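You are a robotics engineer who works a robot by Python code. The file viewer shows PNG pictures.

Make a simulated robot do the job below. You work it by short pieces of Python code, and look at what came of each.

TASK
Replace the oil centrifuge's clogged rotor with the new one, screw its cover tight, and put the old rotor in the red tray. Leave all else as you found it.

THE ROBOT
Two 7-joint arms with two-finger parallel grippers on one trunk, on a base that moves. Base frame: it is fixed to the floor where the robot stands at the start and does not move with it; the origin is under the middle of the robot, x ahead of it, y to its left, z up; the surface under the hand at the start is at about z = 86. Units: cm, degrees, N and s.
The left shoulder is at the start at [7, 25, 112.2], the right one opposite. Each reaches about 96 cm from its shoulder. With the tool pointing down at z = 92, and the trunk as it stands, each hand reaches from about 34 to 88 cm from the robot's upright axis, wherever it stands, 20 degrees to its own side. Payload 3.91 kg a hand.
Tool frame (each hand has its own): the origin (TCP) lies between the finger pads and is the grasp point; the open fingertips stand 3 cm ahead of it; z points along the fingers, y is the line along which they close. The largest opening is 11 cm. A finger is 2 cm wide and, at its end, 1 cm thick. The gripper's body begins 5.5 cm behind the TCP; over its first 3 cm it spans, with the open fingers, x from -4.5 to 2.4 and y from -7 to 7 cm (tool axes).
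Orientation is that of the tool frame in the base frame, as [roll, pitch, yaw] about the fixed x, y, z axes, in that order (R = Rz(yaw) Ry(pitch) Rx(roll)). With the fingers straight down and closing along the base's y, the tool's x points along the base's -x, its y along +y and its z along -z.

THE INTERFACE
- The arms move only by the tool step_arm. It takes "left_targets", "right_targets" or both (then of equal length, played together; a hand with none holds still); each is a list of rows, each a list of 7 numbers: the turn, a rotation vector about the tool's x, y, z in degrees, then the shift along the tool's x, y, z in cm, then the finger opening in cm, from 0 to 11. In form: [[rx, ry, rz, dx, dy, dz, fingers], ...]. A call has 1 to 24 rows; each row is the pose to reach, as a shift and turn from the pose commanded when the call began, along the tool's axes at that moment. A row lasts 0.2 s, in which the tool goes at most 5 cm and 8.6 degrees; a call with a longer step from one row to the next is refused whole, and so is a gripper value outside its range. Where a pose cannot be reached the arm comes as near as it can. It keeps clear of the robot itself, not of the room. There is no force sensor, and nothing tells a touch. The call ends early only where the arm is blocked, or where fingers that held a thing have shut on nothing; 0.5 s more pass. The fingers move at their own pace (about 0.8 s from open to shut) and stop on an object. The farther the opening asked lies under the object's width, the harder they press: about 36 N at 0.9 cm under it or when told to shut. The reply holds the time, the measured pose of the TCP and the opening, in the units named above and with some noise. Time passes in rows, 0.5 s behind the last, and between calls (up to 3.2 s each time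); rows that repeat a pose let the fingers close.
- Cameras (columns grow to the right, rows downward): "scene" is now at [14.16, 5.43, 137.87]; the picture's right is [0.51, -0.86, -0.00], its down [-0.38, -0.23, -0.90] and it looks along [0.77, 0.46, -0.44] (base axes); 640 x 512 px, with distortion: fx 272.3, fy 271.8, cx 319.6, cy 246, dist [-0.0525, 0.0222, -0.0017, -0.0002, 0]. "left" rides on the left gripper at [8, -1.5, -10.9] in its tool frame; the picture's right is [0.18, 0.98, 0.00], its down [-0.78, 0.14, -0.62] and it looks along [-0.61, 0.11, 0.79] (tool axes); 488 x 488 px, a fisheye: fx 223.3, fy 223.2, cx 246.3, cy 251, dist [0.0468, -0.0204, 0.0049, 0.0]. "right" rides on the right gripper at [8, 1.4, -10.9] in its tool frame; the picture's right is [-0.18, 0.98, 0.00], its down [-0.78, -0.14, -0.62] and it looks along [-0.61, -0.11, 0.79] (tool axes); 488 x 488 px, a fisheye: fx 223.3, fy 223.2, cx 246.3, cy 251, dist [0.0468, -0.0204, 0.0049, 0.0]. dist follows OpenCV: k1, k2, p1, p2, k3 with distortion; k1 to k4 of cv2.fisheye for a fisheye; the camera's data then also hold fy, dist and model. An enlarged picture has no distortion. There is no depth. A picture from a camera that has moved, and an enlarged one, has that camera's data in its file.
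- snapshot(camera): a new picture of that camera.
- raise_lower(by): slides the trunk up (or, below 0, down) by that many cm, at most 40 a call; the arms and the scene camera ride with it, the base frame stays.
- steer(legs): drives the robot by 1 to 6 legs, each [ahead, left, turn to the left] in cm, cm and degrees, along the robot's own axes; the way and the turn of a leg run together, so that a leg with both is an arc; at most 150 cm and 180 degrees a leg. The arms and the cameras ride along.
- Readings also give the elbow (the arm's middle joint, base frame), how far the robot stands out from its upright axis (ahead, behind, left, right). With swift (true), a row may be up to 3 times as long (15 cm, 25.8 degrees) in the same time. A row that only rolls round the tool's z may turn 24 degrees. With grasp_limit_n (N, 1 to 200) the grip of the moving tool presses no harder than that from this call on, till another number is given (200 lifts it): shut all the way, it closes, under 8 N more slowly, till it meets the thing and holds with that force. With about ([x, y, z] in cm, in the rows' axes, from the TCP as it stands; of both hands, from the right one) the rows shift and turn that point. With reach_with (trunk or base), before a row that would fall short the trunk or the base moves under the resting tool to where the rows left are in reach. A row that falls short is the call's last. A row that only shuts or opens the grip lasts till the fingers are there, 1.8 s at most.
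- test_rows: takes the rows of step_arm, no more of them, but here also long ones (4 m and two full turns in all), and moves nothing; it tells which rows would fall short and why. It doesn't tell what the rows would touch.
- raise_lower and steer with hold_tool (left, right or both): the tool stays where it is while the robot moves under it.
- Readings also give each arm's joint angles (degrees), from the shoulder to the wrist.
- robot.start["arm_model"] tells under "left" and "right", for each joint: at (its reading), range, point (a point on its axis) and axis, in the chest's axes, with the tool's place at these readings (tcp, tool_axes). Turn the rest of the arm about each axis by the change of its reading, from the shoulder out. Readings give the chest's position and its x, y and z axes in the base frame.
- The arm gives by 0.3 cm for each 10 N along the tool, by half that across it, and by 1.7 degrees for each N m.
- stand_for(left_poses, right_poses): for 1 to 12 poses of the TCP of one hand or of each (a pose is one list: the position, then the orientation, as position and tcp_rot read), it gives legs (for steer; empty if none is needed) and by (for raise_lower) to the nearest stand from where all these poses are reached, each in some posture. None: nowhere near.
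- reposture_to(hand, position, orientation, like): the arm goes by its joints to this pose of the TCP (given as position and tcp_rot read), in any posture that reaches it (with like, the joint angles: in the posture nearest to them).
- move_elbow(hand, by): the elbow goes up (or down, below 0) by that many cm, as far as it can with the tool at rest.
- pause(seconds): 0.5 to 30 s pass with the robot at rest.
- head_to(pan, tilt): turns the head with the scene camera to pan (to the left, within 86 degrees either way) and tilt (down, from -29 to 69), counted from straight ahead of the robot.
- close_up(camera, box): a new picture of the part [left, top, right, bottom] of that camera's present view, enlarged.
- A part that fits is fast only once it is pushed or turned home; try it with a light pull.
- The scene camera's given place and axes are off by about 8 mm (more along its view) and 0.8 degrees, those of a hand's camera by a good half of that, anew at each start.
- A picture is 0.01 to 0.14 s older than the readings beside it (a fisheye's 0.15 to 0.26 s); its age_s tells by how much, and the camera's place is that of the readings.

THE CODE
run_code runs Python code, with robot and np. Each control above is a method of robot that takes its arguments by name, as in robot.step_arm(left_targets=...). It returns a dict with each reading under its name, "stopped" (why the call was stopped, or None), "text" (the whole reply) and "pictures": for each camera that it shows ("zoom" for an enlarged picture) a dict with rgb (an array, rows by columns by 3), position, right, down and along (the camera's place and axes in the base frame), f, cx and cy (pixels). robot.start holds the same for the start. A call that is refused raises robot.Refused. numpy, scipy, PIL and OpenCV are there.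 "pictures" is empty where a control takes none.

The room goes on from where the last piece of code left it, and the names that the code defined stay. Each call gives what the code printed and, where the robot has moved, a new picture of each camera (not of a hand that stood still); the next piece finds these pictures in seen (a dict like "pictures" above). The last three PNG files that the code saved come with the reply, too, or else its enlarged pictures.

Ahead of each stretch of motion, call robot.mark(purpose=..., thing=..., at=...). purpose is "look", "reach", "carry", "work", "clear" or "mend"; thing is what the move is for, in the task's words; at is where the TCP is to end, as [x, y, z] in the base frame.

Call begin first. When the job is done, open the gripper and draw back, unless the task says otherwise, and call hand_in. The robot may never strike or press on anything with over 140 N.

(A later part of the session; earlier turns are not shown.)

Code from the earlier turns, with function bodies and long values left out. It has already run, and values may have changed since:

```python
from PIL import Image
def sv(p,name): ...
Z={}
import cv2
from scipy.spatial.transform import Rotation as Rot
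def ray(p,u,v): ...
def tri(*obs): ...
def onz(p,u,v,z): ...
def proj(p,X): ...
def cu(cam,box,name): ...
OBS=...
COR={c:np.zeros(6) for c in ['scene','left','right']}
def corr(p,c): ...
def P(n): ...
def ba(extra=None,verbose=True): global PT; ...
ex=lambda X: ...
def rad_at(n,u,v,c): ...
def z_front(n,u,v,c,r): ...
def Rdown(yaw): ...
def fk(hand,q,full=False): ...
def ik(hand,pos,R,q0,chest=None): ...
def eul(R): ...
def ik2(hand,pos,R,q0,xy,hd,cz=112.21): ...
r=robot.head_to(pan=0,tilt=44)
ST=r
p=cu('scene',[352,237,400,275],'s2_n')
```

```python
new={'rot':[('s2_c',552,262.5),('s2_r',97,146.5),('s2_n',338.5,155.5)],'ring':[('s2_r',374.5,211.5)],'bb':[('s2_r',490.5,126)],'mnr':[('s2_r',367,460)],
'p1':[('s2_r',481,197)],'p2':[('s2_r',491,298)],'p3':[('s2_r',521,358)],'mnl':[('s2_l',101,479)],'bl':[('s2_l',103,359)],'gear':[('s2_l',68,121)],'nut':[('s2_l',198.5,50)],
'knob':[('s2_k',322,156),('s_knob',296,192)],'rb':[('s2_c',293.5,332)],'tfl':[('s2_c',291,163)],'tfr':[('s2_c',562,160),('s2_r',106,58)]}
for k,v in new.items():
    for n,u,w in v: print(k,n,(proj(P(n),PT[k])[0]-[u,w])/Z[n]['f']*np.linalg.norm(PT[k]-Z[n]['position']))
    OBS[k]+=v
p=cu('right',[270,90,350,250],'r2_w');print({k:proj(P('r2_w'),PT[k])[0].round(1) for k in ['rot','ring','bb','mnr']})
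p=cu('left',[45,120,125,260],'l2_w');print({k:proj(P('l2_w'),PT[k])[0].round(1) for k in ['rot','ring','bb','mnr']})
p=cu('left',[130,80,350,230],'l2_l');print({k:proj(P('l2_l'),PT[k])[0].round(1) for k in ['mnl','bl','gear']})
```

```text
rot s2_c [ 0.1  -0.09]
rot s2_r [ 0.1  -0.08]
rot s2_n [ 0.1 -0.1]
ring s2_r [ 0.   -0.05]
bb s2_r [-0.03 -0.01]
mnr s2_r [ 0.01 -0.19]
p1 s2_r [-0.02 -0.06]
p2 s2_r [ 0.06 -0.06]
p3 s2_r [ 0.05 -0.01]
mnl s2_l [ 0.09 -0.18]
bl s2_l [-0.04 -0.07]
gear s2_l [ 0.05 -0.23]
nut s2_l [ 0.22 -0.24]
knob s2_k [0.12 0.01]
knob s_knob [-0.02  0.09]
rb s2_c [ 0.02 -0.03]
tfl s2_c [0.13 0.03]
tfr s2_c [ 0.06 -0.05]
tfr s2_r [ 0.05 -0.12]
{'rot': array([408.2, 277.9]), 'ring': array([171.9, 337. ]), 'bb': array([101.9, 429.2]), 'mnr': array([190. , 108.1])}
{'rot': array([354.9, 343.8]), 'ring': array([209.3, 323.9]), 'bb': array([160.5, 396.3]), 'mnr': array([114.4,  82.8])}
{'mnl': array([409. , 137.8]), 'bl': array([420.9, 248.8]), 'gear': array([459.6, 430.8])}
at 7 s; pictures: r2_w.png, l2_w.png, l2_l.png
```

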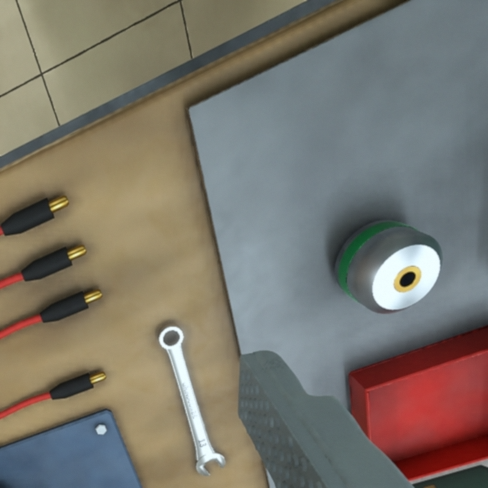

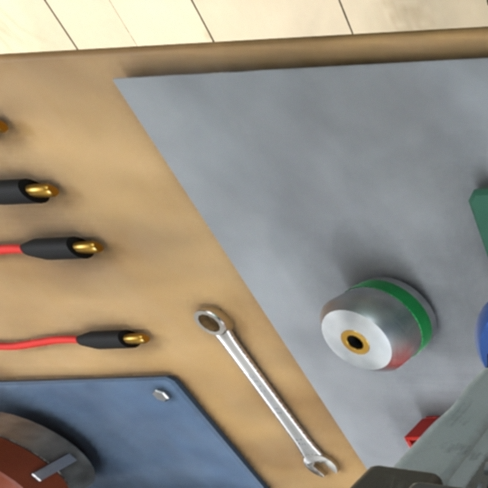

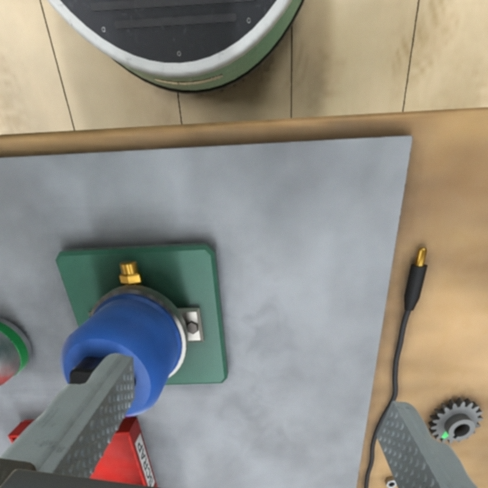

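```python
OBS['rot']+=[('r2_w',407.5,279),('l2_w',355,342)];OBS['ring']+=[('r2_w',171.5,338),('l2_w',209,322.5)];OBS['bb']+=[('r2_w',101,430),('l2_w',161,394.5)]
OBS['mnr']+=[('r2_w',189.5,108),('l2_w',114,79.5)];OBS['mnl']+=[('l2_l',412,135.5)];OBS['bl']+=[('l2_l',423,248)];OBS['gear']+=[('l2_l',461,431)]
ba(ex)
a,b=onz(P('s2_k'),177,166,PT['knob'][2]-.1),onz(P('s2_k'),467,157,PT['knob'][2]-.1);print((a+b)/2,np.degrees(np.arctan2(*(a-b)[[1,0]])),np.linalg.norm(a-b))
def pose(hand,r=None):
    r=r or ST; return np.array(r[hand+'_position'],float),Rot.from_euler('xyz',r[hand+'_tcp_rot'],degrees=True)
CMD={h:pose(h) for h in ['left','right']}
GR={'left':11.,'right':11.}
def rows_for(hand,path):
    p0,R0=CMD[hand]; out=[]
    for p,R,g in path:
        out.append([float(x) for x in list(np.degrees((R0.inv()*R).as_rotvec()))+list(R0.inv().apply(np.array(p,float)-p0))+[g]])
    return out
def brief(r,hands=('left','right')):
    for h in hands:
        p,R=pose(h,r); e=np.degrees((R*CMD[h][1].inv()).as_rotvec())
        print('t',r['time_s'],h,p,r[h+'_tcp_rot'],'grip',r[h+'_grip_width'],'err',p-CMD[h][0],e,'q',r[h+'_joint angles'],'stopped',r['stopped'])
def go(left=None,right=None,**kw):
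    global ST
    n=max(len(left or []),len(right or []))
    paths={h:(v+[v[-1]]*(n-len(v))) for h,v in (('left',left),('right',right)) if v}
    nch=int(np.ceil(n/24)); sz=int(np.ceil(n/nch))
    for i in range(0,n,sz):
        r=robot.step_arm(**{h+'_targets':rows_for(h,v[i:i+sz]) for h,v in paths.items()},**kw); ST=r
        for h,v in paths.items():
            e=v[i:i+sz][-1]; CMD[h]=(np.array(e[0],float),e[1]); GR[h]=e[2]
        brief(r,paths.keys())
        if r['stopped']: print(r['text']); break
    return r
def ease(n):
    t=np.arange(1,n+1)/n; return t*t*(3-2*t)
K=PT['knob'].copy()
p0=CMD['left'][0]; p1=np.array([K[0],K[1],K[2]+5.5]); n=24
e=ease(n); t=np.arange(1,n+1)/n
path=[(np.r_[p0[:2]+(p1-p0)[:2]*e[i],p0[2]+(p1-p0)[2]*t[i]**1.5],Rdown(0.3+(-196.5-0.3)*t[i]),11-4*t[i]) for i in range(n)]
r=robot.test_rows(left_targets=rows_for('left',path));print(r['text'])
```

```text
cost 34.32509956200395
scene [ 0.17 -0.12 -0.72 -0.31 -0.64  1.05] [0.22 0.23 0.17 0.2  0.16 0.14]
left [ 0.17 -0.   -0.16 -0.13 -0.33 -0.24] [0.18 0.18 0.17 0.21 0.16 0.16]
right [ 0.04  0.04  0.24  0.14  0.17 -0.06] [0.21 0.21 0.18 0.21 0.19 0.16]
rot [56.98 26.01 92.58] [0.15 0.19 0.25] [0.02, 0.03, 0.01, 0.03, 0.04, 0.04, 0.02, 0.01, 0.03, 0.07, 0.09]
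ring [60.95 10.41 86.65] [0.19 0.21 0.27] [0.04, 0.05, 0.1, 0.02, 0.06, 0.07]
bb [68.91  3.29 86.96] [0.23 0.23 0.28] [0.04, 0.05, 0.0, 0.05, 0.08, 0.11]
mnr [44.94 12.24 86.8 ] [0.17 0.2  0.26] [0.04, 0.08, 0.17, 0.06, 0.0, 0.09]
p1 [63.65  4.38 86.28] [0.21 0.23 0.27] [0.01, 0.02, 0.04, 0.03]
p2 [56.33  4.91 86.22] [0.2  0.22 0.27] [0.02, 0.02, 0.01, 0.02]
p3 [52.63  4.1  86.25] [0.2  0.22 0.27] [0.02, 0.05, 0.03, 0.02]
mnl [33.81 60.91 86.8 ] [0.14 0.18 0.26] [0.05, 0.09, 0.02, 0.12]
bl [40.81 65.27 86.54] [0.14 0.21 0.34] [0.03, 0.07, 0.06, 0.11]
gear [57.61 77.51 88.34] [0.29 0.4  0.5 ] [0.04, 0.1, 0.05, 0.06]
nut [68.32 73.63 87.05] [0.26 0.33 0.41] [0.05, 0.01, 0.04, 0.06]
knob [ 51.49  41.33 102.72] [0.14 0.19 0.25] [0.03, 0.05, 0.03, 0.05, 0.05]
rb [52.58 37.1  90.18] [0.15 0.19 0.29] [0.03, 0.01, 0.02]
tfl [63.77 39.53 90.4 ] [0.19 0.21 0.31] [0.05, 0.04, 0.08]
tfr [66.82 25.92 90.36] [0.17 0.2  0.28] [0.07, 0.02, 0.02, 0.01, 0.06]
[ 51.55  41.39 102.62] 103.8356217008539 4.166427342155553
left hand would fall short: row 22, 23, 24 (row 22: joint 3, 7 at its end (1 is at the shoulder); short by 0.1 cm and 35.0 degrees; another posture of the arm reaches the last pose; with reach_with the robot looks for a place from which the rows are in reach)
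at 7 s; pictures: scene
```

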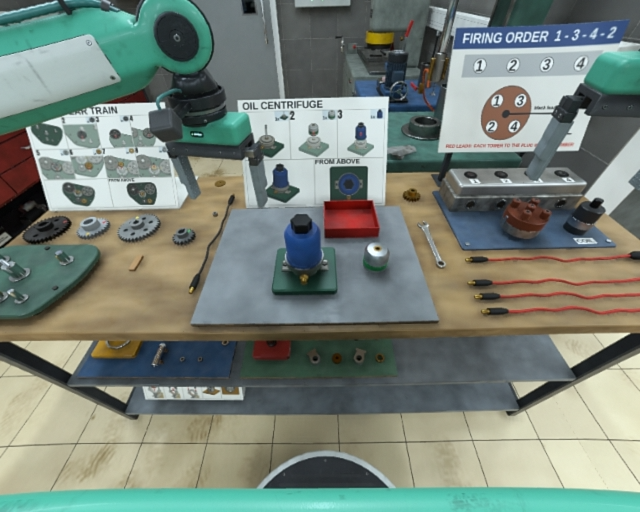

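```python
def rows_for(hand,path):
    p0,R0=CMD[hand]; out=[]; prev=np.zeros(3)
    for p,R,g in path:
        v=np.degrees((R0.inv()*R).as_rotvec()); a=np.linalg.norm(v)
        ax=v/a if a>1e-6 else (prev/np.linalg.norm(prev) if np.linalg.norm(prev)>1e-6 else np.array([0,0,1.]))
        v=min([ax*(a+360*k) for k in (-2,-1,0,1)],key=lambda w:np.linalg.norm(w-prev)); prev=v
        out.append([float(x) for x in list(v)+list(R0.inv().apply(np.array(p,float)-p0))+[g]])
    return out
r=robot.test_rows(left_targets=rows_for('left',path));print(r['text'])
t2=[(np.array([K[0],K[1],104]),Rdown(y),7) for y in [-60,-120,-170,-196.5,-150,-100,-50,0,50,80,103.5]]+[(np.array([K[0],K[1],116]),Rdown(103.5),7)]
r=robot.test_rows(left_targets=rows_for('left',t2));print(r['text'])
```

```text
every row is in reach
every row is in reach
at 7 s; pictures: scene
```

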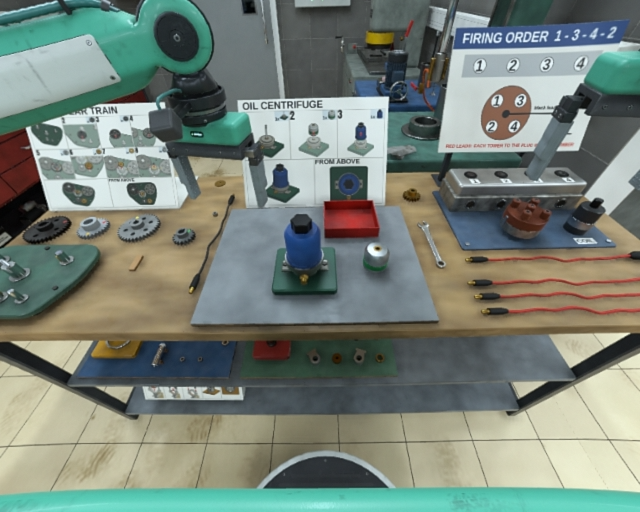

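```python
robot.mark(purpose='reach',thing="oil centrifuge's cover",at=[float(K[0]),float(K[1]),104.0])
r=go(left=path)
def look(cam,X,half,name):
    s=robot.snapshot(camera=cam)['pictures'][cam]
    u,v=proj(corr(s,COR[cam]),np.array(X,float))[0]; H,W=s['rgb'].shape[:2]; hx=half*W/H
    u=np.clip(u,hx,W-hx); v=np.clip(v,half,H-half)
    return cu(cam,[u-hx,v-half,u+hx,v+half],name)
look('left',K,45,'l3_k');print(proj(P('l3_k'),K))
look('left',PT['rot'],45,'l3_n');print(proj(P('l3_n'),PT['rot']))
look('scene',K,45,'s3_k')
```

```text
t 13.3 left [ 51.35  41.48 108.35] [-180.0, 0.3, -16.3] grip 6.86 err [-0.14  0.15  0.13] [0.08 0.29 0.2 ] q [102.8, 23.2, -83.1, 97.7, 103.4, -100.1, -132.8] stopped None
[[242.63 256.54]]
[[180.86 308.31]]
at 13 s; pictures: scene, left, l3_k.png, l3_n.png, s3_k.png
```

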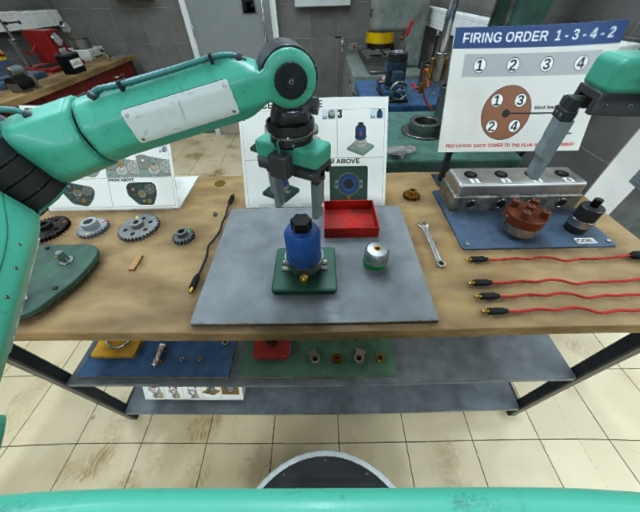

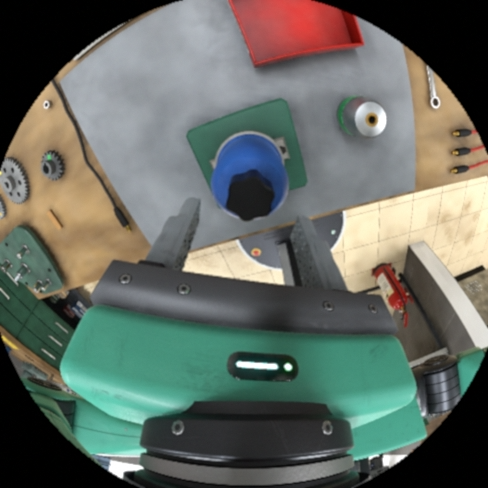

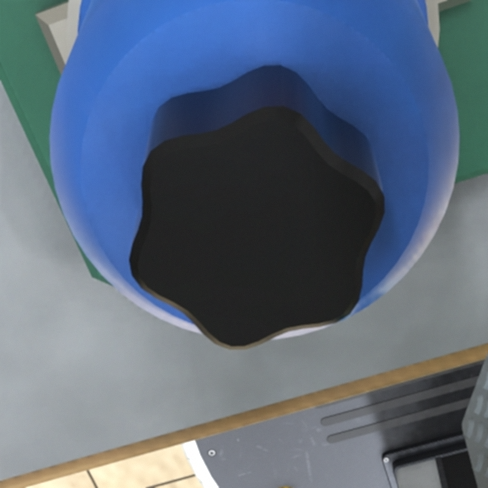

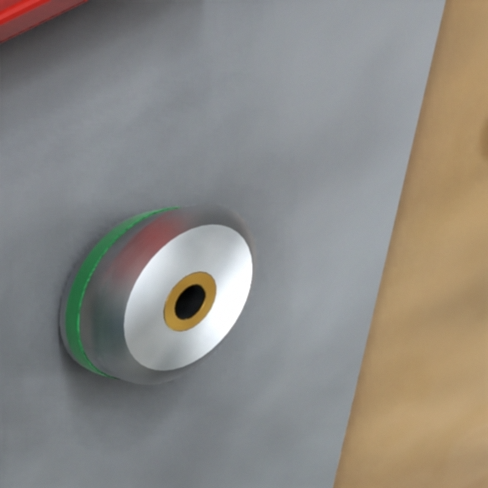

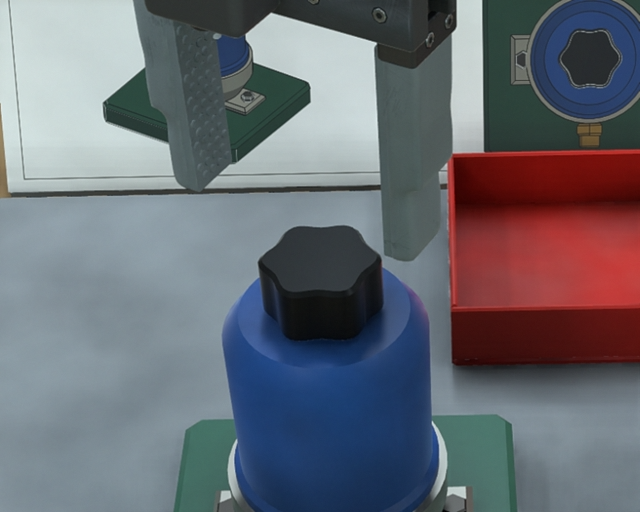

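```python
L=np.array([onz(P('l3_k'),u,v,102.65) for u,v in [(278,108),(381,199),(350,313),(232,348),(132,267),(154,148)]])
c=L.mean(0);print(c,np.degrees(np.arctan2(*(L-c)[:,[1,0]].T)),np.linalg.norm(L-c,axis=1)); uvk=proj(P('l3_k'),c)[0];print(uvk)
cu('left',[225,10,385,100],'l3_t');print({k:proj(P('l3_t'),PT[k])[0].round(1) for k in ['tfl','tfr']})
cu('left',[40,140,150,250],'l3_g');print({k:proj(P('l3_g'),PT[k])[0].round(1) for k in ['gear','bl']})
cu('left',[150,140,360,300],'l3_f')
pl,Rl=pose('left')
print(proj(P('l3_f'),pl+Rl.apply([[0,3.43,3],[0,-3.43,3],[0,0,3],[0,0,5.6]])))
```

```text
[ 51.81  41.11 102.65] [ -15.25  -78.92 -137.2   163.91   99.83   41.33] [2.03 2.03 2.11 2.09 2.05 2.07]
[254.58 234.8 ]
{'tfl': array([ 39.8, 230.3]), 'tfr': array([204.4, 149.8])}
{'gear': array([ 66.7, 175.7]), 'bl': array([428.6, 391.3])}
[[311.06 277.76]
 [123.98 248.06]
 [219.57 263.24]
 [220.11 230.42]]
at 13 s; pictures: l3_t.png, l3_g.png, l3_f.png
```

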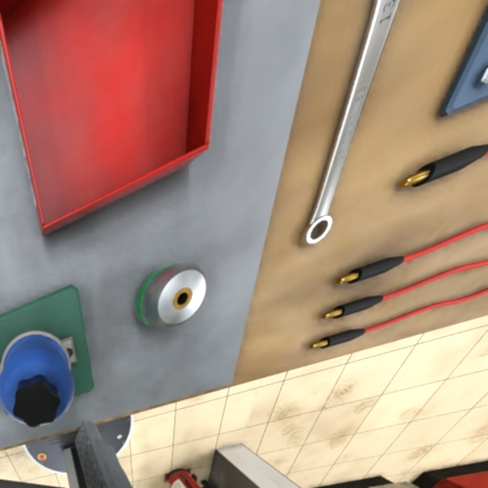

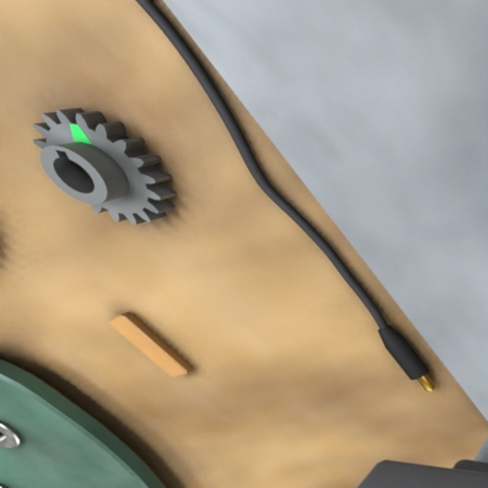

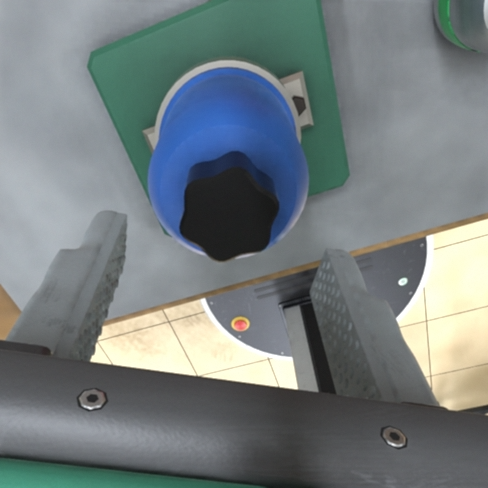

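```python
OBS['knob']+=[('l3_k',*uvk)];OBS['rot']+=[('l3_n',190,301.5)];OBS['tfl']+=[('l3_t',43,234)];OBS['tfr']+=[('l3_t',209,148)];OBS['ring']+=[('l3_t',319.5,229.5)]
OBS['p1']+=[('l3_t',404,185)];OBS['p2']+=[('l3_t',340,281)];OBS['p3']+=[('l3_t',325,317)];OBS['gear']+=[('l3_g',74,174)];OBS['bl']+=[('l3_g',432,390)];OBS['rb']+=[('l3_f',296.5,105)]
ba(ex)
def intool(n,hand,u,v,z,r=None,ax=2):
    pl,Rl=pose(hand,r); o,d=ray(P(n),u,v); o=Rl.inv().apply(o-pl); d=Rl.inv().apply(d); return o+d*(z-o[ax])/d[ax]
print(intool('l3_f','left',126,214,3),intool('l3_f','left',327,249,3))
```

```text
cost 60.03611890960819
scene [ 0.26 -0.31 -0.76 -0.57 -0.52  1.11] [0.16 0.16 0.13 0.16 0.14 0.11]
left [ 0.2   0.12 -0.01  0.15 -0.62 -0.21] [0.05 0.11 0.12 0.11 0.11 0.13]
right [-0.14  0.21  0.39  0.45  0.04 -0.04] [0.14 0.15 0.16 0.18 0.16 0.14]
rot [57.03 25.78 92.43] [0.07 0.06 0.18] [0.04, 0.03, 0.01, 0.02, 0.05, 0.04, 0.01, 0.0, 0.02, 0.06, 0.1, 0.04]
ring [60.95 10.12 86.53] [0.12 0.1  0.2 ] [0.04, 0.08, 0.1, 0.03, 0.03, 0.1, 0.11]
bb [68.8   3.01 86.93] [0.16 0.12 0.21] [0.03, 0.05, 0.02, 0.03, 0.07, 0.09]
mnr [44.88 11.99 86.75] [0.1 0.1 0.2] [0.04, 0.07, 0.15, 0.07, 0.02, 0.11]
p1 [63.45  4.11 86.36] [0.14 0.11 0.2 ] [0.02, 0.02, 0.1, 0.04, 0.09]
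p2 [56.2   4.64 86.29] [0.13 0.11 0.2 ] [0.01, 0.03, 0.04, 0.06, 0.07]
p3 [52.51  3.84 86.32] [0.13 0.11 0.2 ] [0.01, 0.02, 0.07, 0.03, 0.08]
mnl [33.87 60.81 86.74] [0.07 0.06 0.2 ] [0.06, 0.08, 0.02, 0.13]
bl [40.89 65.19 86.35] [0.07 0.07 0.22] [0.03, 0.07, 0.06, 0.1, 0.02]
gear [57.72 77.33 88.16] [0.1  0.13 0.23] [0.04, 0.12, 0.05, 0.03, 0.05]
nut [68.43 73.43 86.81] [0.2  0.28 0.32] [0.06, 0.02, 0.04, 0.05]
knob [ 51.67  41.2  102.52] [0.04 0.04 0.17] [0.03, 0.06, 0.06, 0.05, 0.05, 0.06]
rb [52.68 36.92 89.98] [0.05 0.05 0.2 ] [0.03, 0.03, 0.03, 0.04]
tfl [63.52 39.26 90.39] [0.06 0.06 0.21] [0.07, 0.13, 0.12, 0.19]
tfr [66.8  25.64 90.25] [0.09 0.07 0.2 ] [0.08, 0.03, 0.05, 0.02, 0.06, 0.04]
[ 1.23 -3.44  3.  ] [1.16 3.56 3.  ]
at 13 s; pictures: none, as the robot has not moved
```

```python
def draw(n,polys,out='ov.png',sc=1.5):
    im=cv2.resize(np.ascontiguousarray(Z[n]['rgb']).astype('uint8'),None,fx=sc,fy=sc,interpolation=cv2.INTER_CUBIC)
    for pl_ in polys:
        uv=(proj(P(n),np.array(pl_))+.5)*sc-.5
        cv2.polylines(im,[np.round(uv*16).astype(np.int32)],False,(255,255,0),1,cv2.LINE_AA,4)
    Image.fromarray(im).save(out)
def circ(c,z,r,R=None):
    a=np.linspace(0,2*np.pi,60); v=np.c_[r*np.cos(a),r*np.sin(a),0*a]
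    if R is not None: v=R.apply(v)
    return v+[c[0],c[1],z]
def fing(hand,r=None):
    r=r or ST; pl,Rl=pose(hand,r); w=r[hand+'_grip_width']/2
    return [pl+Rl.apply([[1,s*w,-3],[1,s*w,3],[-1,s*w,3],[-1,s*w,-3]]) for s in (1,-1)]+[pl+Rl.apply([[1,s*w,3],[1,s*(w+1),3],[-1,s*(w+1),3],[-1,s*w,3]]) for s in (1,-1)]
K=PT['knob'].copy()
draw('s3_k',fing('left')+[circ(K,K[2]-.1,2.07),circ(K,K[2]-2.1,2.9)],'ov1.png')
draw('l3_f',fing('left')+[circ(K,K[2]-.1,2.07),circ(K,K[2]-2.1,2.9),circ(K,92.7,4.18)],'ov2.png',2)
```

```text
at 13 s; pictures: ov1.png, ov2.png
```

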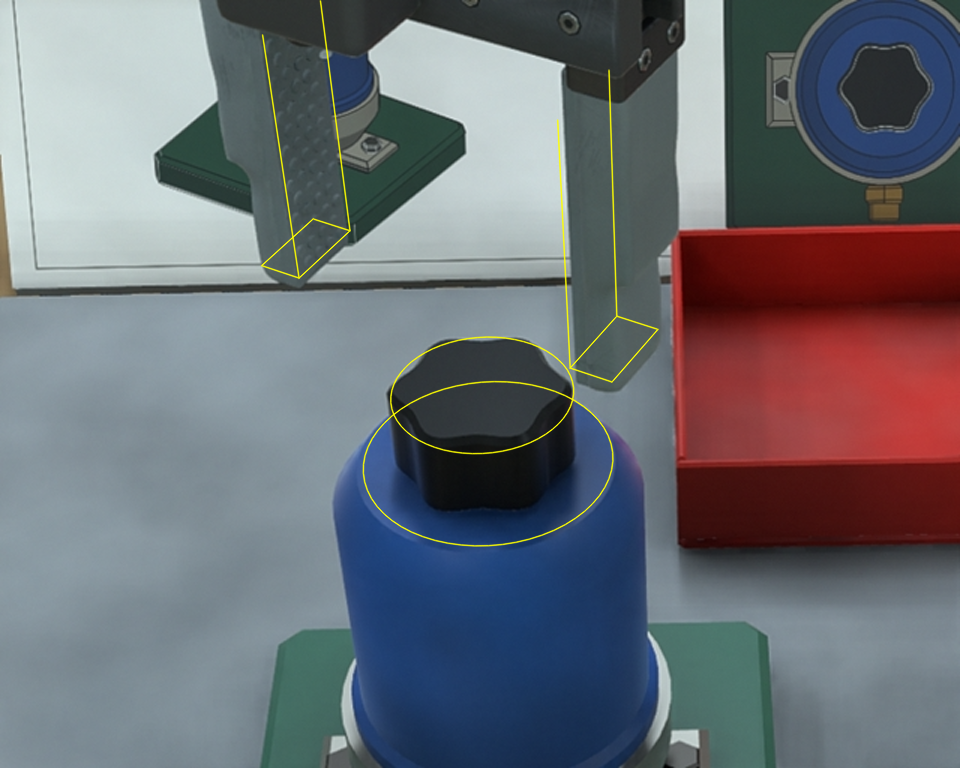

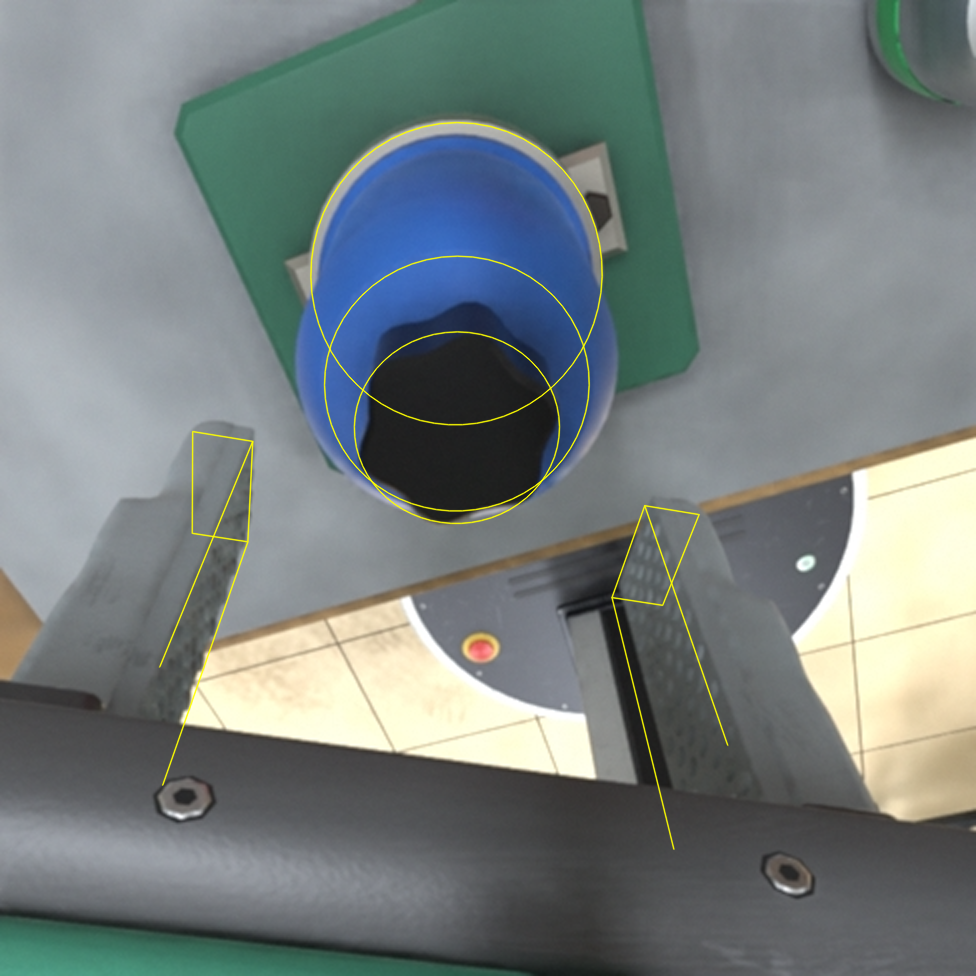

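```python
CMD['left']=pose('left')
p0=CMD['left'][0]; G=np.array([K[0],K[1],104.0]); y0=-196.8
e=ease(5)
path=[(np.r_[p0[:2]+(G-p0)[:2]*min(1,2*e[i]),p0[2]+(G-p0)[2]*e[i]],Rdown(y0),7-1.6*(i+1)/5) for i in range(5)]+[(G,Rdown(y0),0)]
r=go(left=path)
look('scene',K-[0,0,6],50,'s4'); look('left',K,70,'l4')
print(robot.snapshot(camera='left').keys())
```

```text
t 15.3 left [ 51.62  41.2  104.08] [-179.7, -0.2, -16.9] grip 3.51 err [-0.05  0.    0.08] [ 0.23 -0.28 -0.1 ] q [99.1, 23.4, -84.8, 99.5, 99.2, -97.2, -132.6] stopped None
dict_keys(['stopped', 'text', 'taken', 'pictures'])
at 15 s; pictures: scene, left, s4.png, l4.png
```

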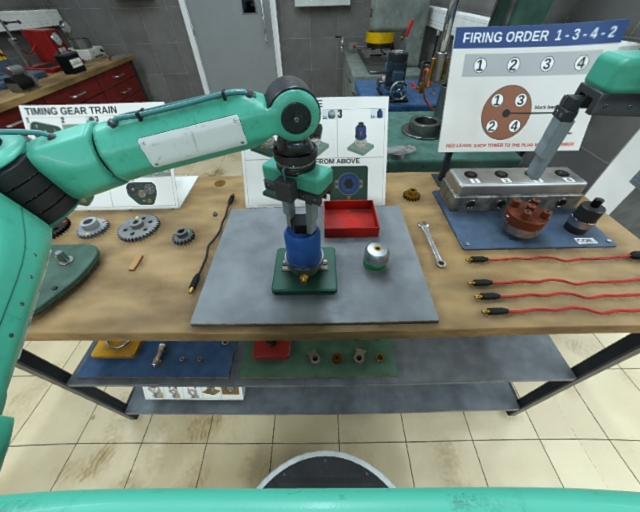

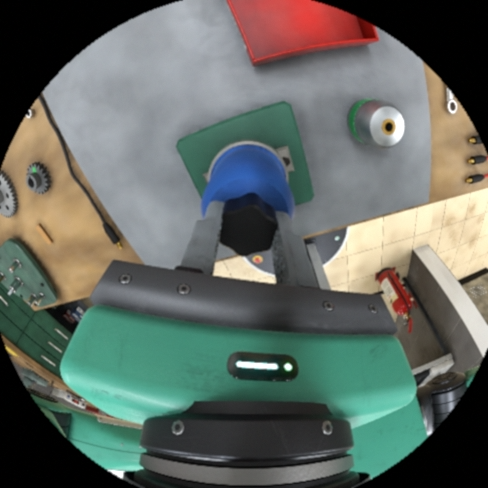

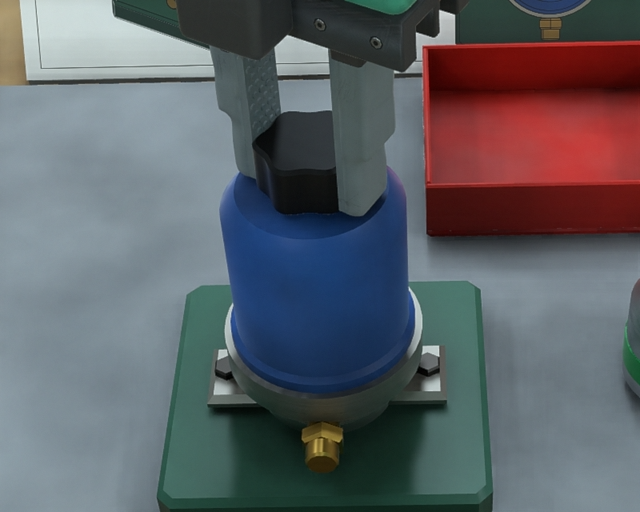

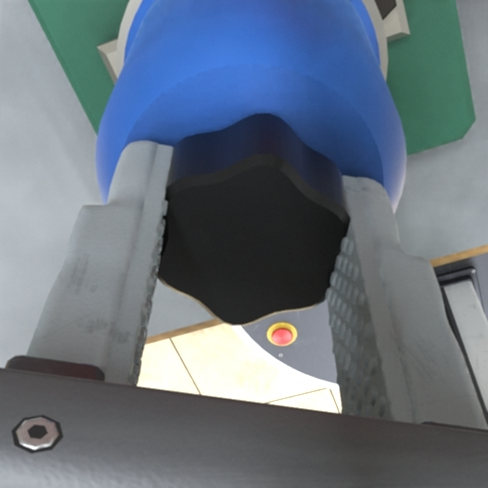

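```python
pm,Rm=pose('left')
CMD['left']=(CMD['left'][0],Rot.from_rotvec(0.7*(Rm*CMD['left'][1].inv()).as_rotvec())*CMD['left'][1])
robot.mark(purpose='work',thing="oil centrifuge's cover",at=G.tolist())
path=[(G,Rdown(y0+a),0) for a in (4,10,16,22)]
r=go(left=path)
look('scene',K-[0,0,6],50,'s5')
```

```text
t 16.5 left [ 51.63  41.21 104.09] [-179.8, -0.1, 4.8] grip 3.51 err [-0.04  0.01  0.09] [ 0.21 -0.08 -0.4 ] q [100.0, 23.4, -86.0, 99.5, 99.9, -96.3, -111.1] stopped None
at 16 s; pictures: scene, left, s5.png
```

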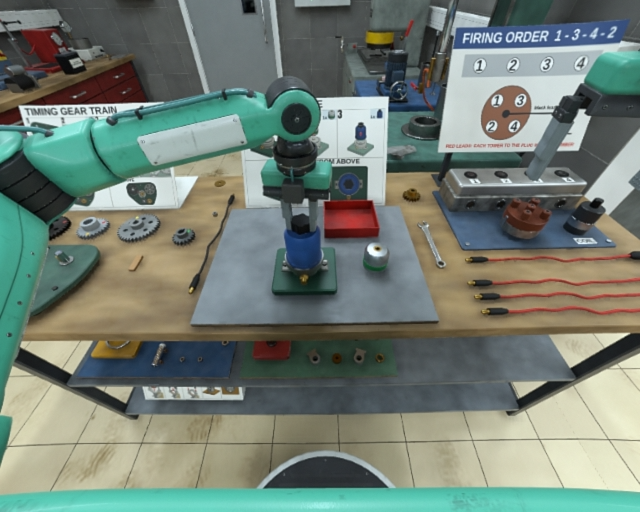

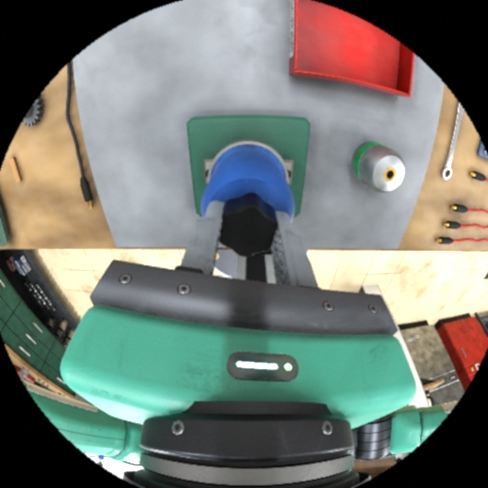

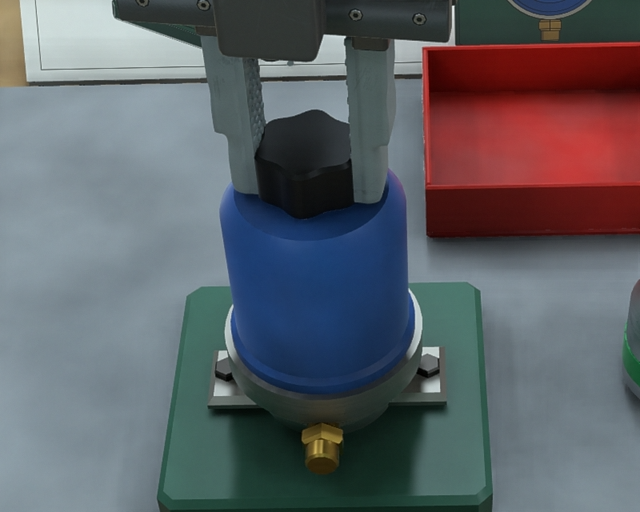

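```python
n=13
path=[(G+[0,0,0.2*(i+1)/n],Rdown(y0+22+278*(i+1)/n),0) for i in range(n)]
try: r=go(left=path)
except robot.Refused as ex_:
    print('refused',ex_)
    path=[(G,Rdown(y0+22+278*(i+1)/n),0) for i in range(n)]
    r=go(left=path)
look('scene',K-[0,0,6],50,'s6'); look('left',K,70,'l6')
```

```text
t 19.4 left [ 51.67  41.22 104.11] [-179.9, 0.0, -76.8] grip 3.51 err [-0.    0.02 -0.09] [ 0.02 -0.1   0.  ] q [118.6, 21.1, -109.4, 99.4, 115.1, -78.2, 161.6] stopped None
at 19 s; pictures: scene, left, s6.png, l6.png
```

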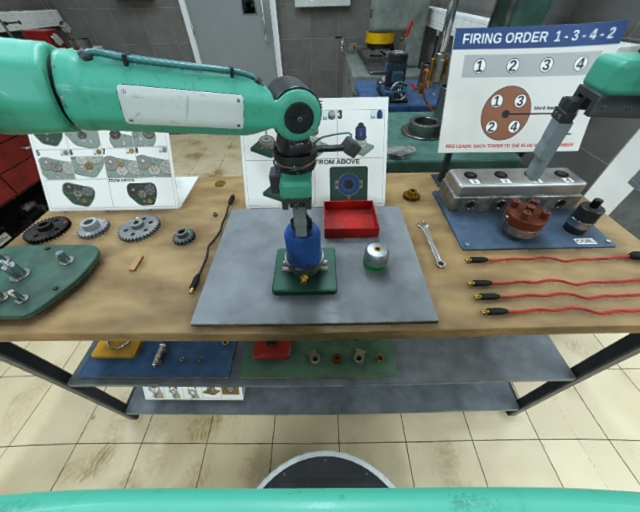

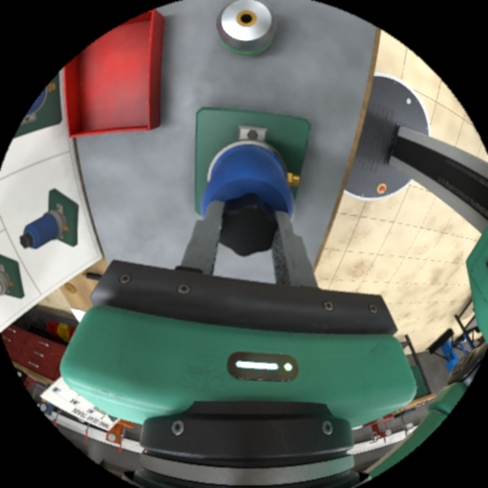

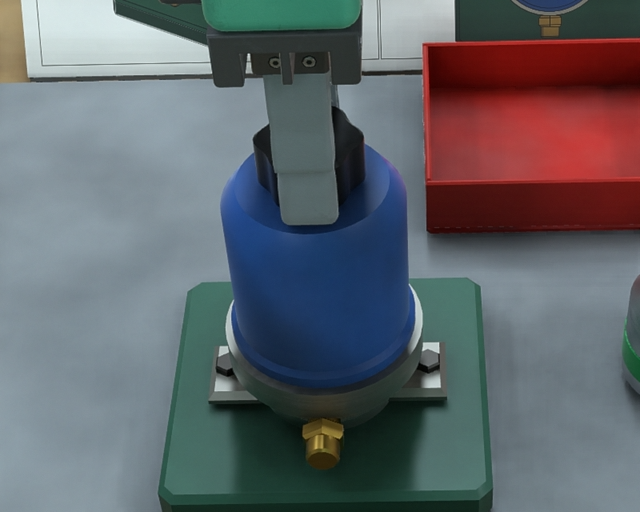

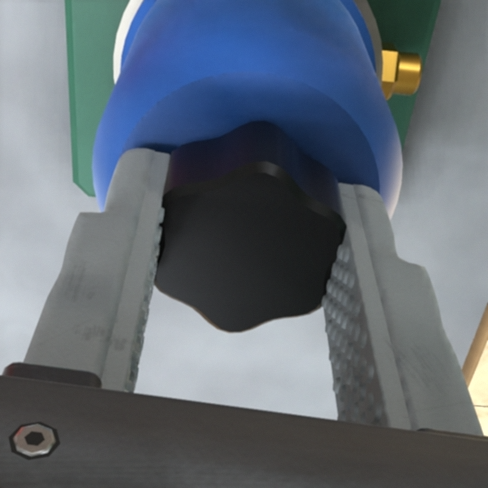

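```python
y1=y0+300
r=go(left=[(G+[0,0,0.6],Rdown(y1),0)])
look('scene',K-[0,0,6],50,'s7')
```

```text
t 19.9 left [ 51.67  41.22 104.11] [-179.9, 0.0, -76.8] grip 3.51 err [-0.    0.02 -0.49] [ 0.02 -0.1   0.  ] q [118.7, 21.1, -109.4, 99.5, 115.1, -78.3, 161.7] stopped None
at 20 s; pictures: scene, s7.png
```

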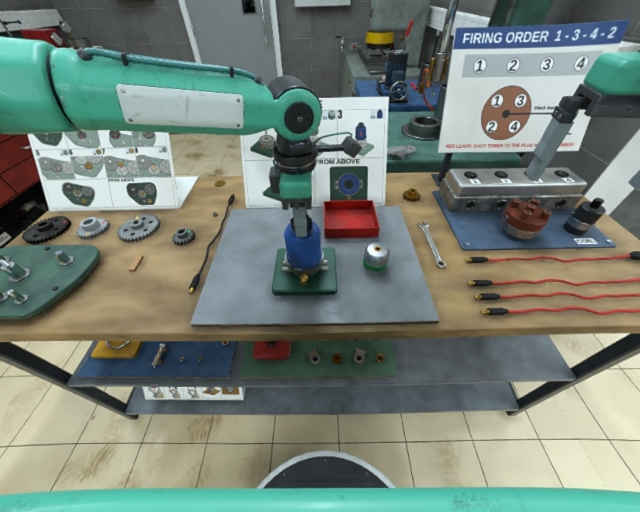

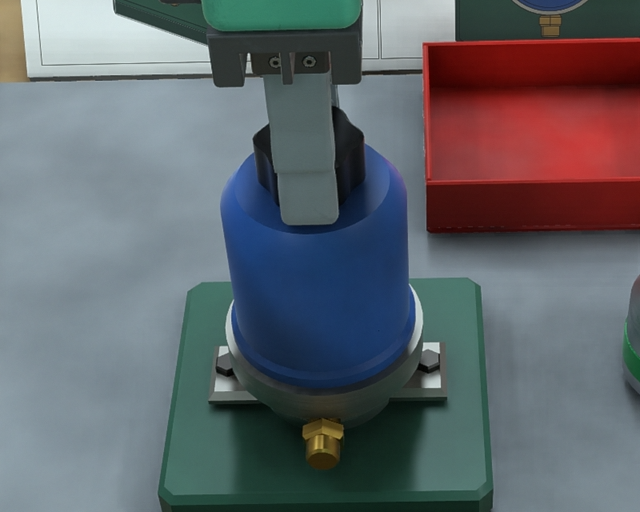

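```python
robot.mark(purpose='reach',thing="oil centrifuge's cover",at=G.tolist())
n=13
path=[(G,Rdown(y1),0),(G,Rdown(y1),5.6)]+[(G,Rdown(y1-300*(i+1)/n),5.6) for i in range(n)]+[(G,Rdown(y0),0)]
r=go(left=path)
if not r['stopped'] and 3.3<r['left_grip_width']<3.7:
    robot.mark(purpose='work',thing="oil centrifuge's cover",at=(G+[0,0,0.45]).tolist())
    for s0,s1 in [(0,160),(160,300)]:
        n=7
        path=[(G+[0,0,0.45*(min(1,(i+1)/n) if s0==0 else 1)],Rdown(y0+s0+(s1-s0)*(i+1)/n),0) for i in range(n)]
        try: r=go(left=path)
        except robot.Refused as ex_:
            print('refused',ex_)
            path=[(G+[0,0,0.45],Rdown(y0+s0+5),0)]+[(G+[0,0,0.45],R_,0) for _,R_,_ in path]
            r=go(left=path)
        ycur=y0+s1
        if r['stopped'] or r['left_position'][2]>104.3: break
look('scene',K-[0,0,6],50,'s8')
```

```text
t 24.4 left [ 51.71  41.24 104.08] [179.9, -0.4, -17.0] grip 3.51 err [0.04 0.04 0.08] [-0.21 -0.35 -0.2 ] q [99.1, 23.5, -84.7, 99.6, 99.2, -97.0, -132.7] stopped None
t 26.4 left [ 51.57  41.32 104.17] [-180.0, -0.3, 142.9] grip 3.51 err [-0.1   0.12 -0.28] [ 0.18  0.24 -0.3 ] q [107.9, 23.3, -95.6, 99.3, 106.3, -89.1, 25.2] stopped None
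t 28.2 left [ 51.73  41.1  104.19] [180.0, -0.2, -76.9] grip 3.51 err [ 0.06 -0.1  -0.26] [-0.19 -0.05 -0.1 ] q [119.4, 20.9, -109.9, 99.3, 115.9, -77.9, 161.3] stopped None
at 28 s; pictures: scene, s8.png
```

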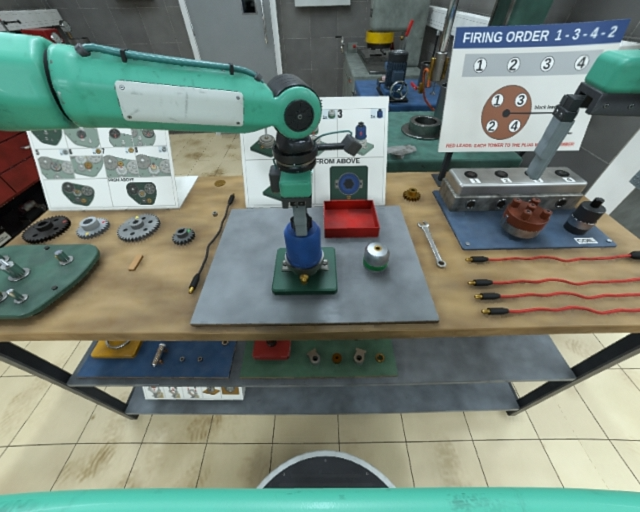

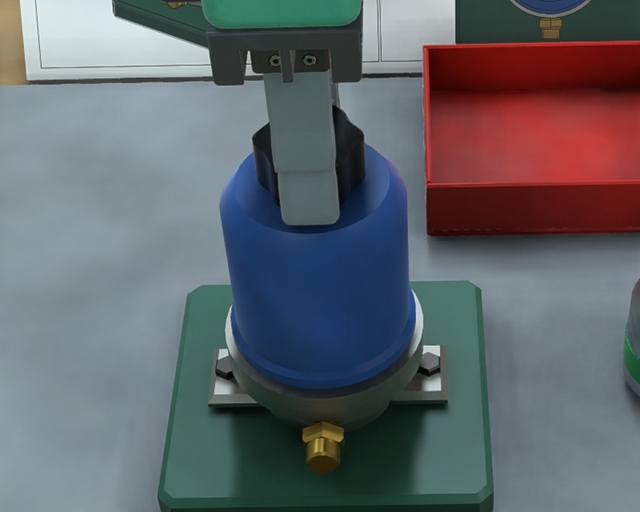

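```python
r=go(left=[(G+[0,0,0.85],Rdown(y1),0)])
look('scene',K-[0,0,6],50,'s9')
```

```text
t 28.5 left [ 51.74  41.1  104.2 ] [180.0, -0.2, -76.9] grip 3.51 err [ 0.07 -0.1  -0.65] [-0.19 -0.05 -0.1 ] q [119.4, 21.1, -109.9, 99.4, 115.9, -77.9, 161.3] stopped None
at 29 s; pictures: scene, s9.png
```

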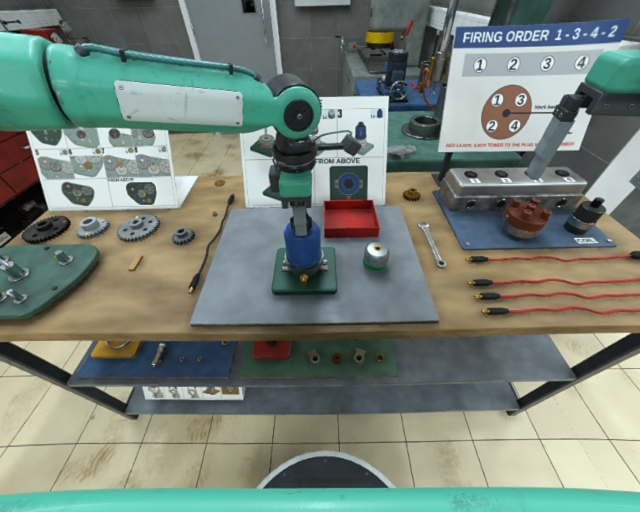

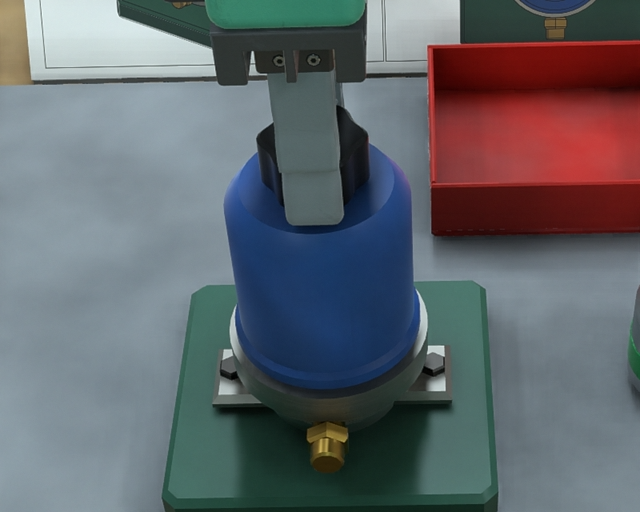

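```python
def unscrew_stroke(G,segs=((0,150),(150,300)),pull=0.6):
    global ycur
    robot.mark(purpose='reach',thing="oil centrifuge's cover",at=G.tolist())
    n=13
    path=[(G,Rdown(y1),0),(G,Rdown(y1),5.6)]+[(G,Rdown(y1-300*(i+1)/n),5.6) for i in range(n)]+[(G,Rdown(y0),0)]
    r=go(left=path); z0=r['left_position'][2]
    if r['stopped'] or not 3.3<r['left_grip_width']<3.7: return 'bad'
    robot.mark(purpose='work',thing="oil centrifuge's cover",at=(G+[0,0,pull]).tolist())
    for s0,s1 in segs:
        n=int(np.ceil((s1-s0)/23.5))
        path=[(G+[0,0,pull*((i+1)/n if s0==0 else 1)],Rdown(y0+s0+(s1-s0)*(i+1)/n),0) for i in range(n)]
        try: r=go(left=path)
        except robot.Refused as ex_:
            print('refused',ex_)
            r=go(left=[(G+[0,0,pull],Rdown(y0+s0+5),0)]+[(G+[0,0,pull],R_,0) for _,R_,_ in path])
        ycur=y0+s1
        if r['stopped']: return 'bad'
        if r['left_position'][2]>z0+0.27: return 'free'
    return 'held'
print(unscrew_stroke(G+[0,0,0.1]),ycur)
look('scene',K-[0,0,6],50,'s10')
```

```text
t 33.0 left [ 51.6   41.28 104.12] [-180.0, 0.1, -17.0] grip 3.91 err [-0.07  0.08  0.02] [ 0.03  0.1  -0.2 ] q [98.8, 23.3, -84.4, 99.2, 99.3, -97.5, -132.7] stopped None
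bad 103.19999999999999
at 33 s; pictures: scene, left, s10.png
```

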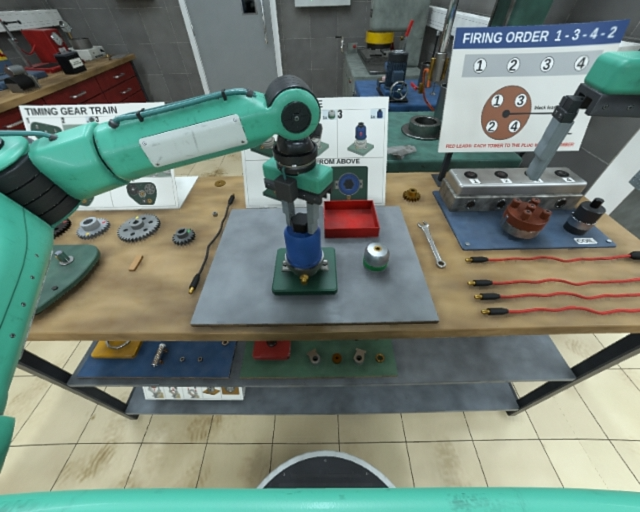

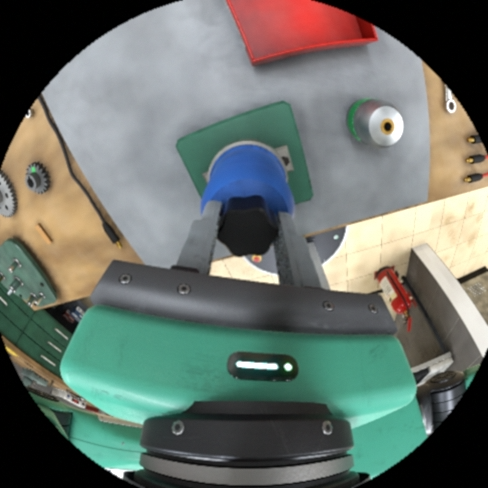

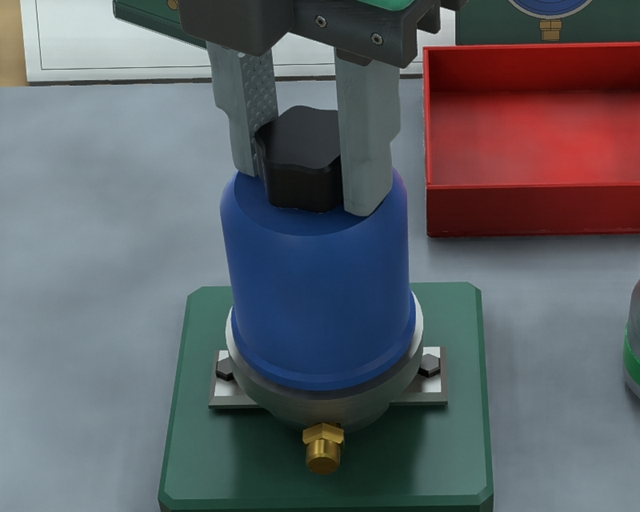

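```python
look('left',K,70,'l10')
def topview(n,c,z,half,px=500):
    g=np.linspace(half,-half,px); X,Y=np.meshgrid(g,g,indexing='ij')
    pts=np.c_[X.ravel()+c[0],Y.ravel()+c[1],np.full(X.size,z)]
    uv=proj(P(n),pts).reshape(px,px,2).astype('float32')
    return cv2.remap(np.ascontiguousarray(Z[n]['rgb']).astype('uint8'),uv[...,0],uv[...,1],cv2.INTER_CUBIC)
a=topview('l4',K,102.45,3);b=topview('l10',K,102.6,3)
im=np.concatenate([a,b],1).astype(float); Image.fromarray((255*(im/255)**0.6).astype('uint8')).save('tv.png')
```

```text
at 33 s; pictures: l10.png, tv.png
```

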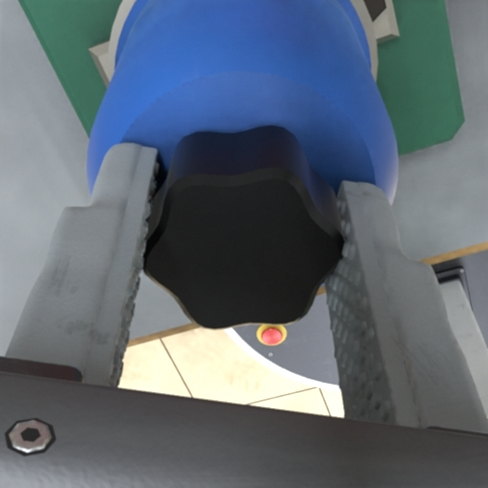

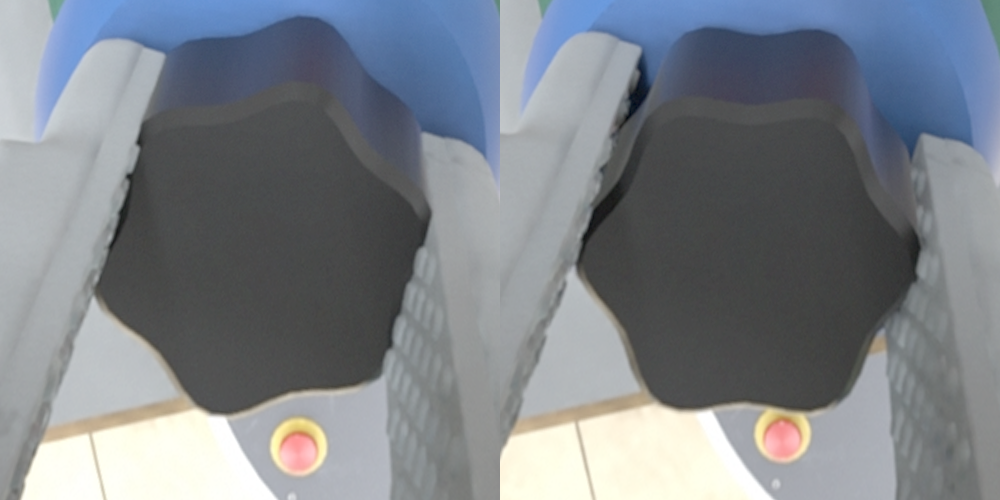

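```python
G1=G+[0,0,0.1]; ya=y0-13
robot.mark(purpose='mend',thing="oil centrifuge's cover",at=G1.tolist())
r=go(left=[(G1,Rdown(y0),4.9),(G1,Rdown(y0-8),4.9),(G1,Rdown(ya),4.9),(G1,Rdown(ya),4.9),(G1,Rdown(ya),0)])
z0=r['left_position'][2]; pull=0.6
if not r['stopped'] and 3.3<r['left_grip_width']<3.7:
    robot.mark(purpose='work',thing="oil centrifuge's cover",at=(G1+[0,0,pull]).tolist())
    for s0,s1 in [(0,160),(160,313)]:
        n=7
        r=go(left=[(G1+[0,0,pull*((i+1)/n if s0==0 else 1)],Rdown(ya+s0+(s1-s0)*(i+1)/n),0) for i in range(n)])
        ycur=ya+s1
        if r['stopped'] or r['left_position'][2]>z0+0.27: break
look('scene',K-[0,0,6],50,'s11')
```

```text
t 35.2 left [ 51.75  41.21 104.11] [179.9, -0.2, -30.0] grip 3.49 err [0.08 0.01 0.01] [-0.19 -0.12 -0.2 ] q [98.8, 23.3, -84.4, 99.2, 99.3, -97.5, -145.9] stopped None
t 37.1 left [ 51.5   41.38 104.14] [179.8, -0.1, 129.8] grip 3.49 err [-0.17  0.18 -0.56] [ 0.21 -0.09 -0.4 ] q [107.1, 23.5, -94.5, 99.5, 105.6, -89.8, 12.4] stopped None
t 38.8 left [ 51.63  41.17 104.15] [-180.0, -0.2, -77.1] grip 3.49 err [-0.04 -0.03 -0.55] [-0.19 -0.05 -0.3 ] q [119.4, 21.0, -110.1, 99.5, 116.0, -77.7, 160.9] stopped None
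at 39 s; pictures: scene, left, s11.png
```

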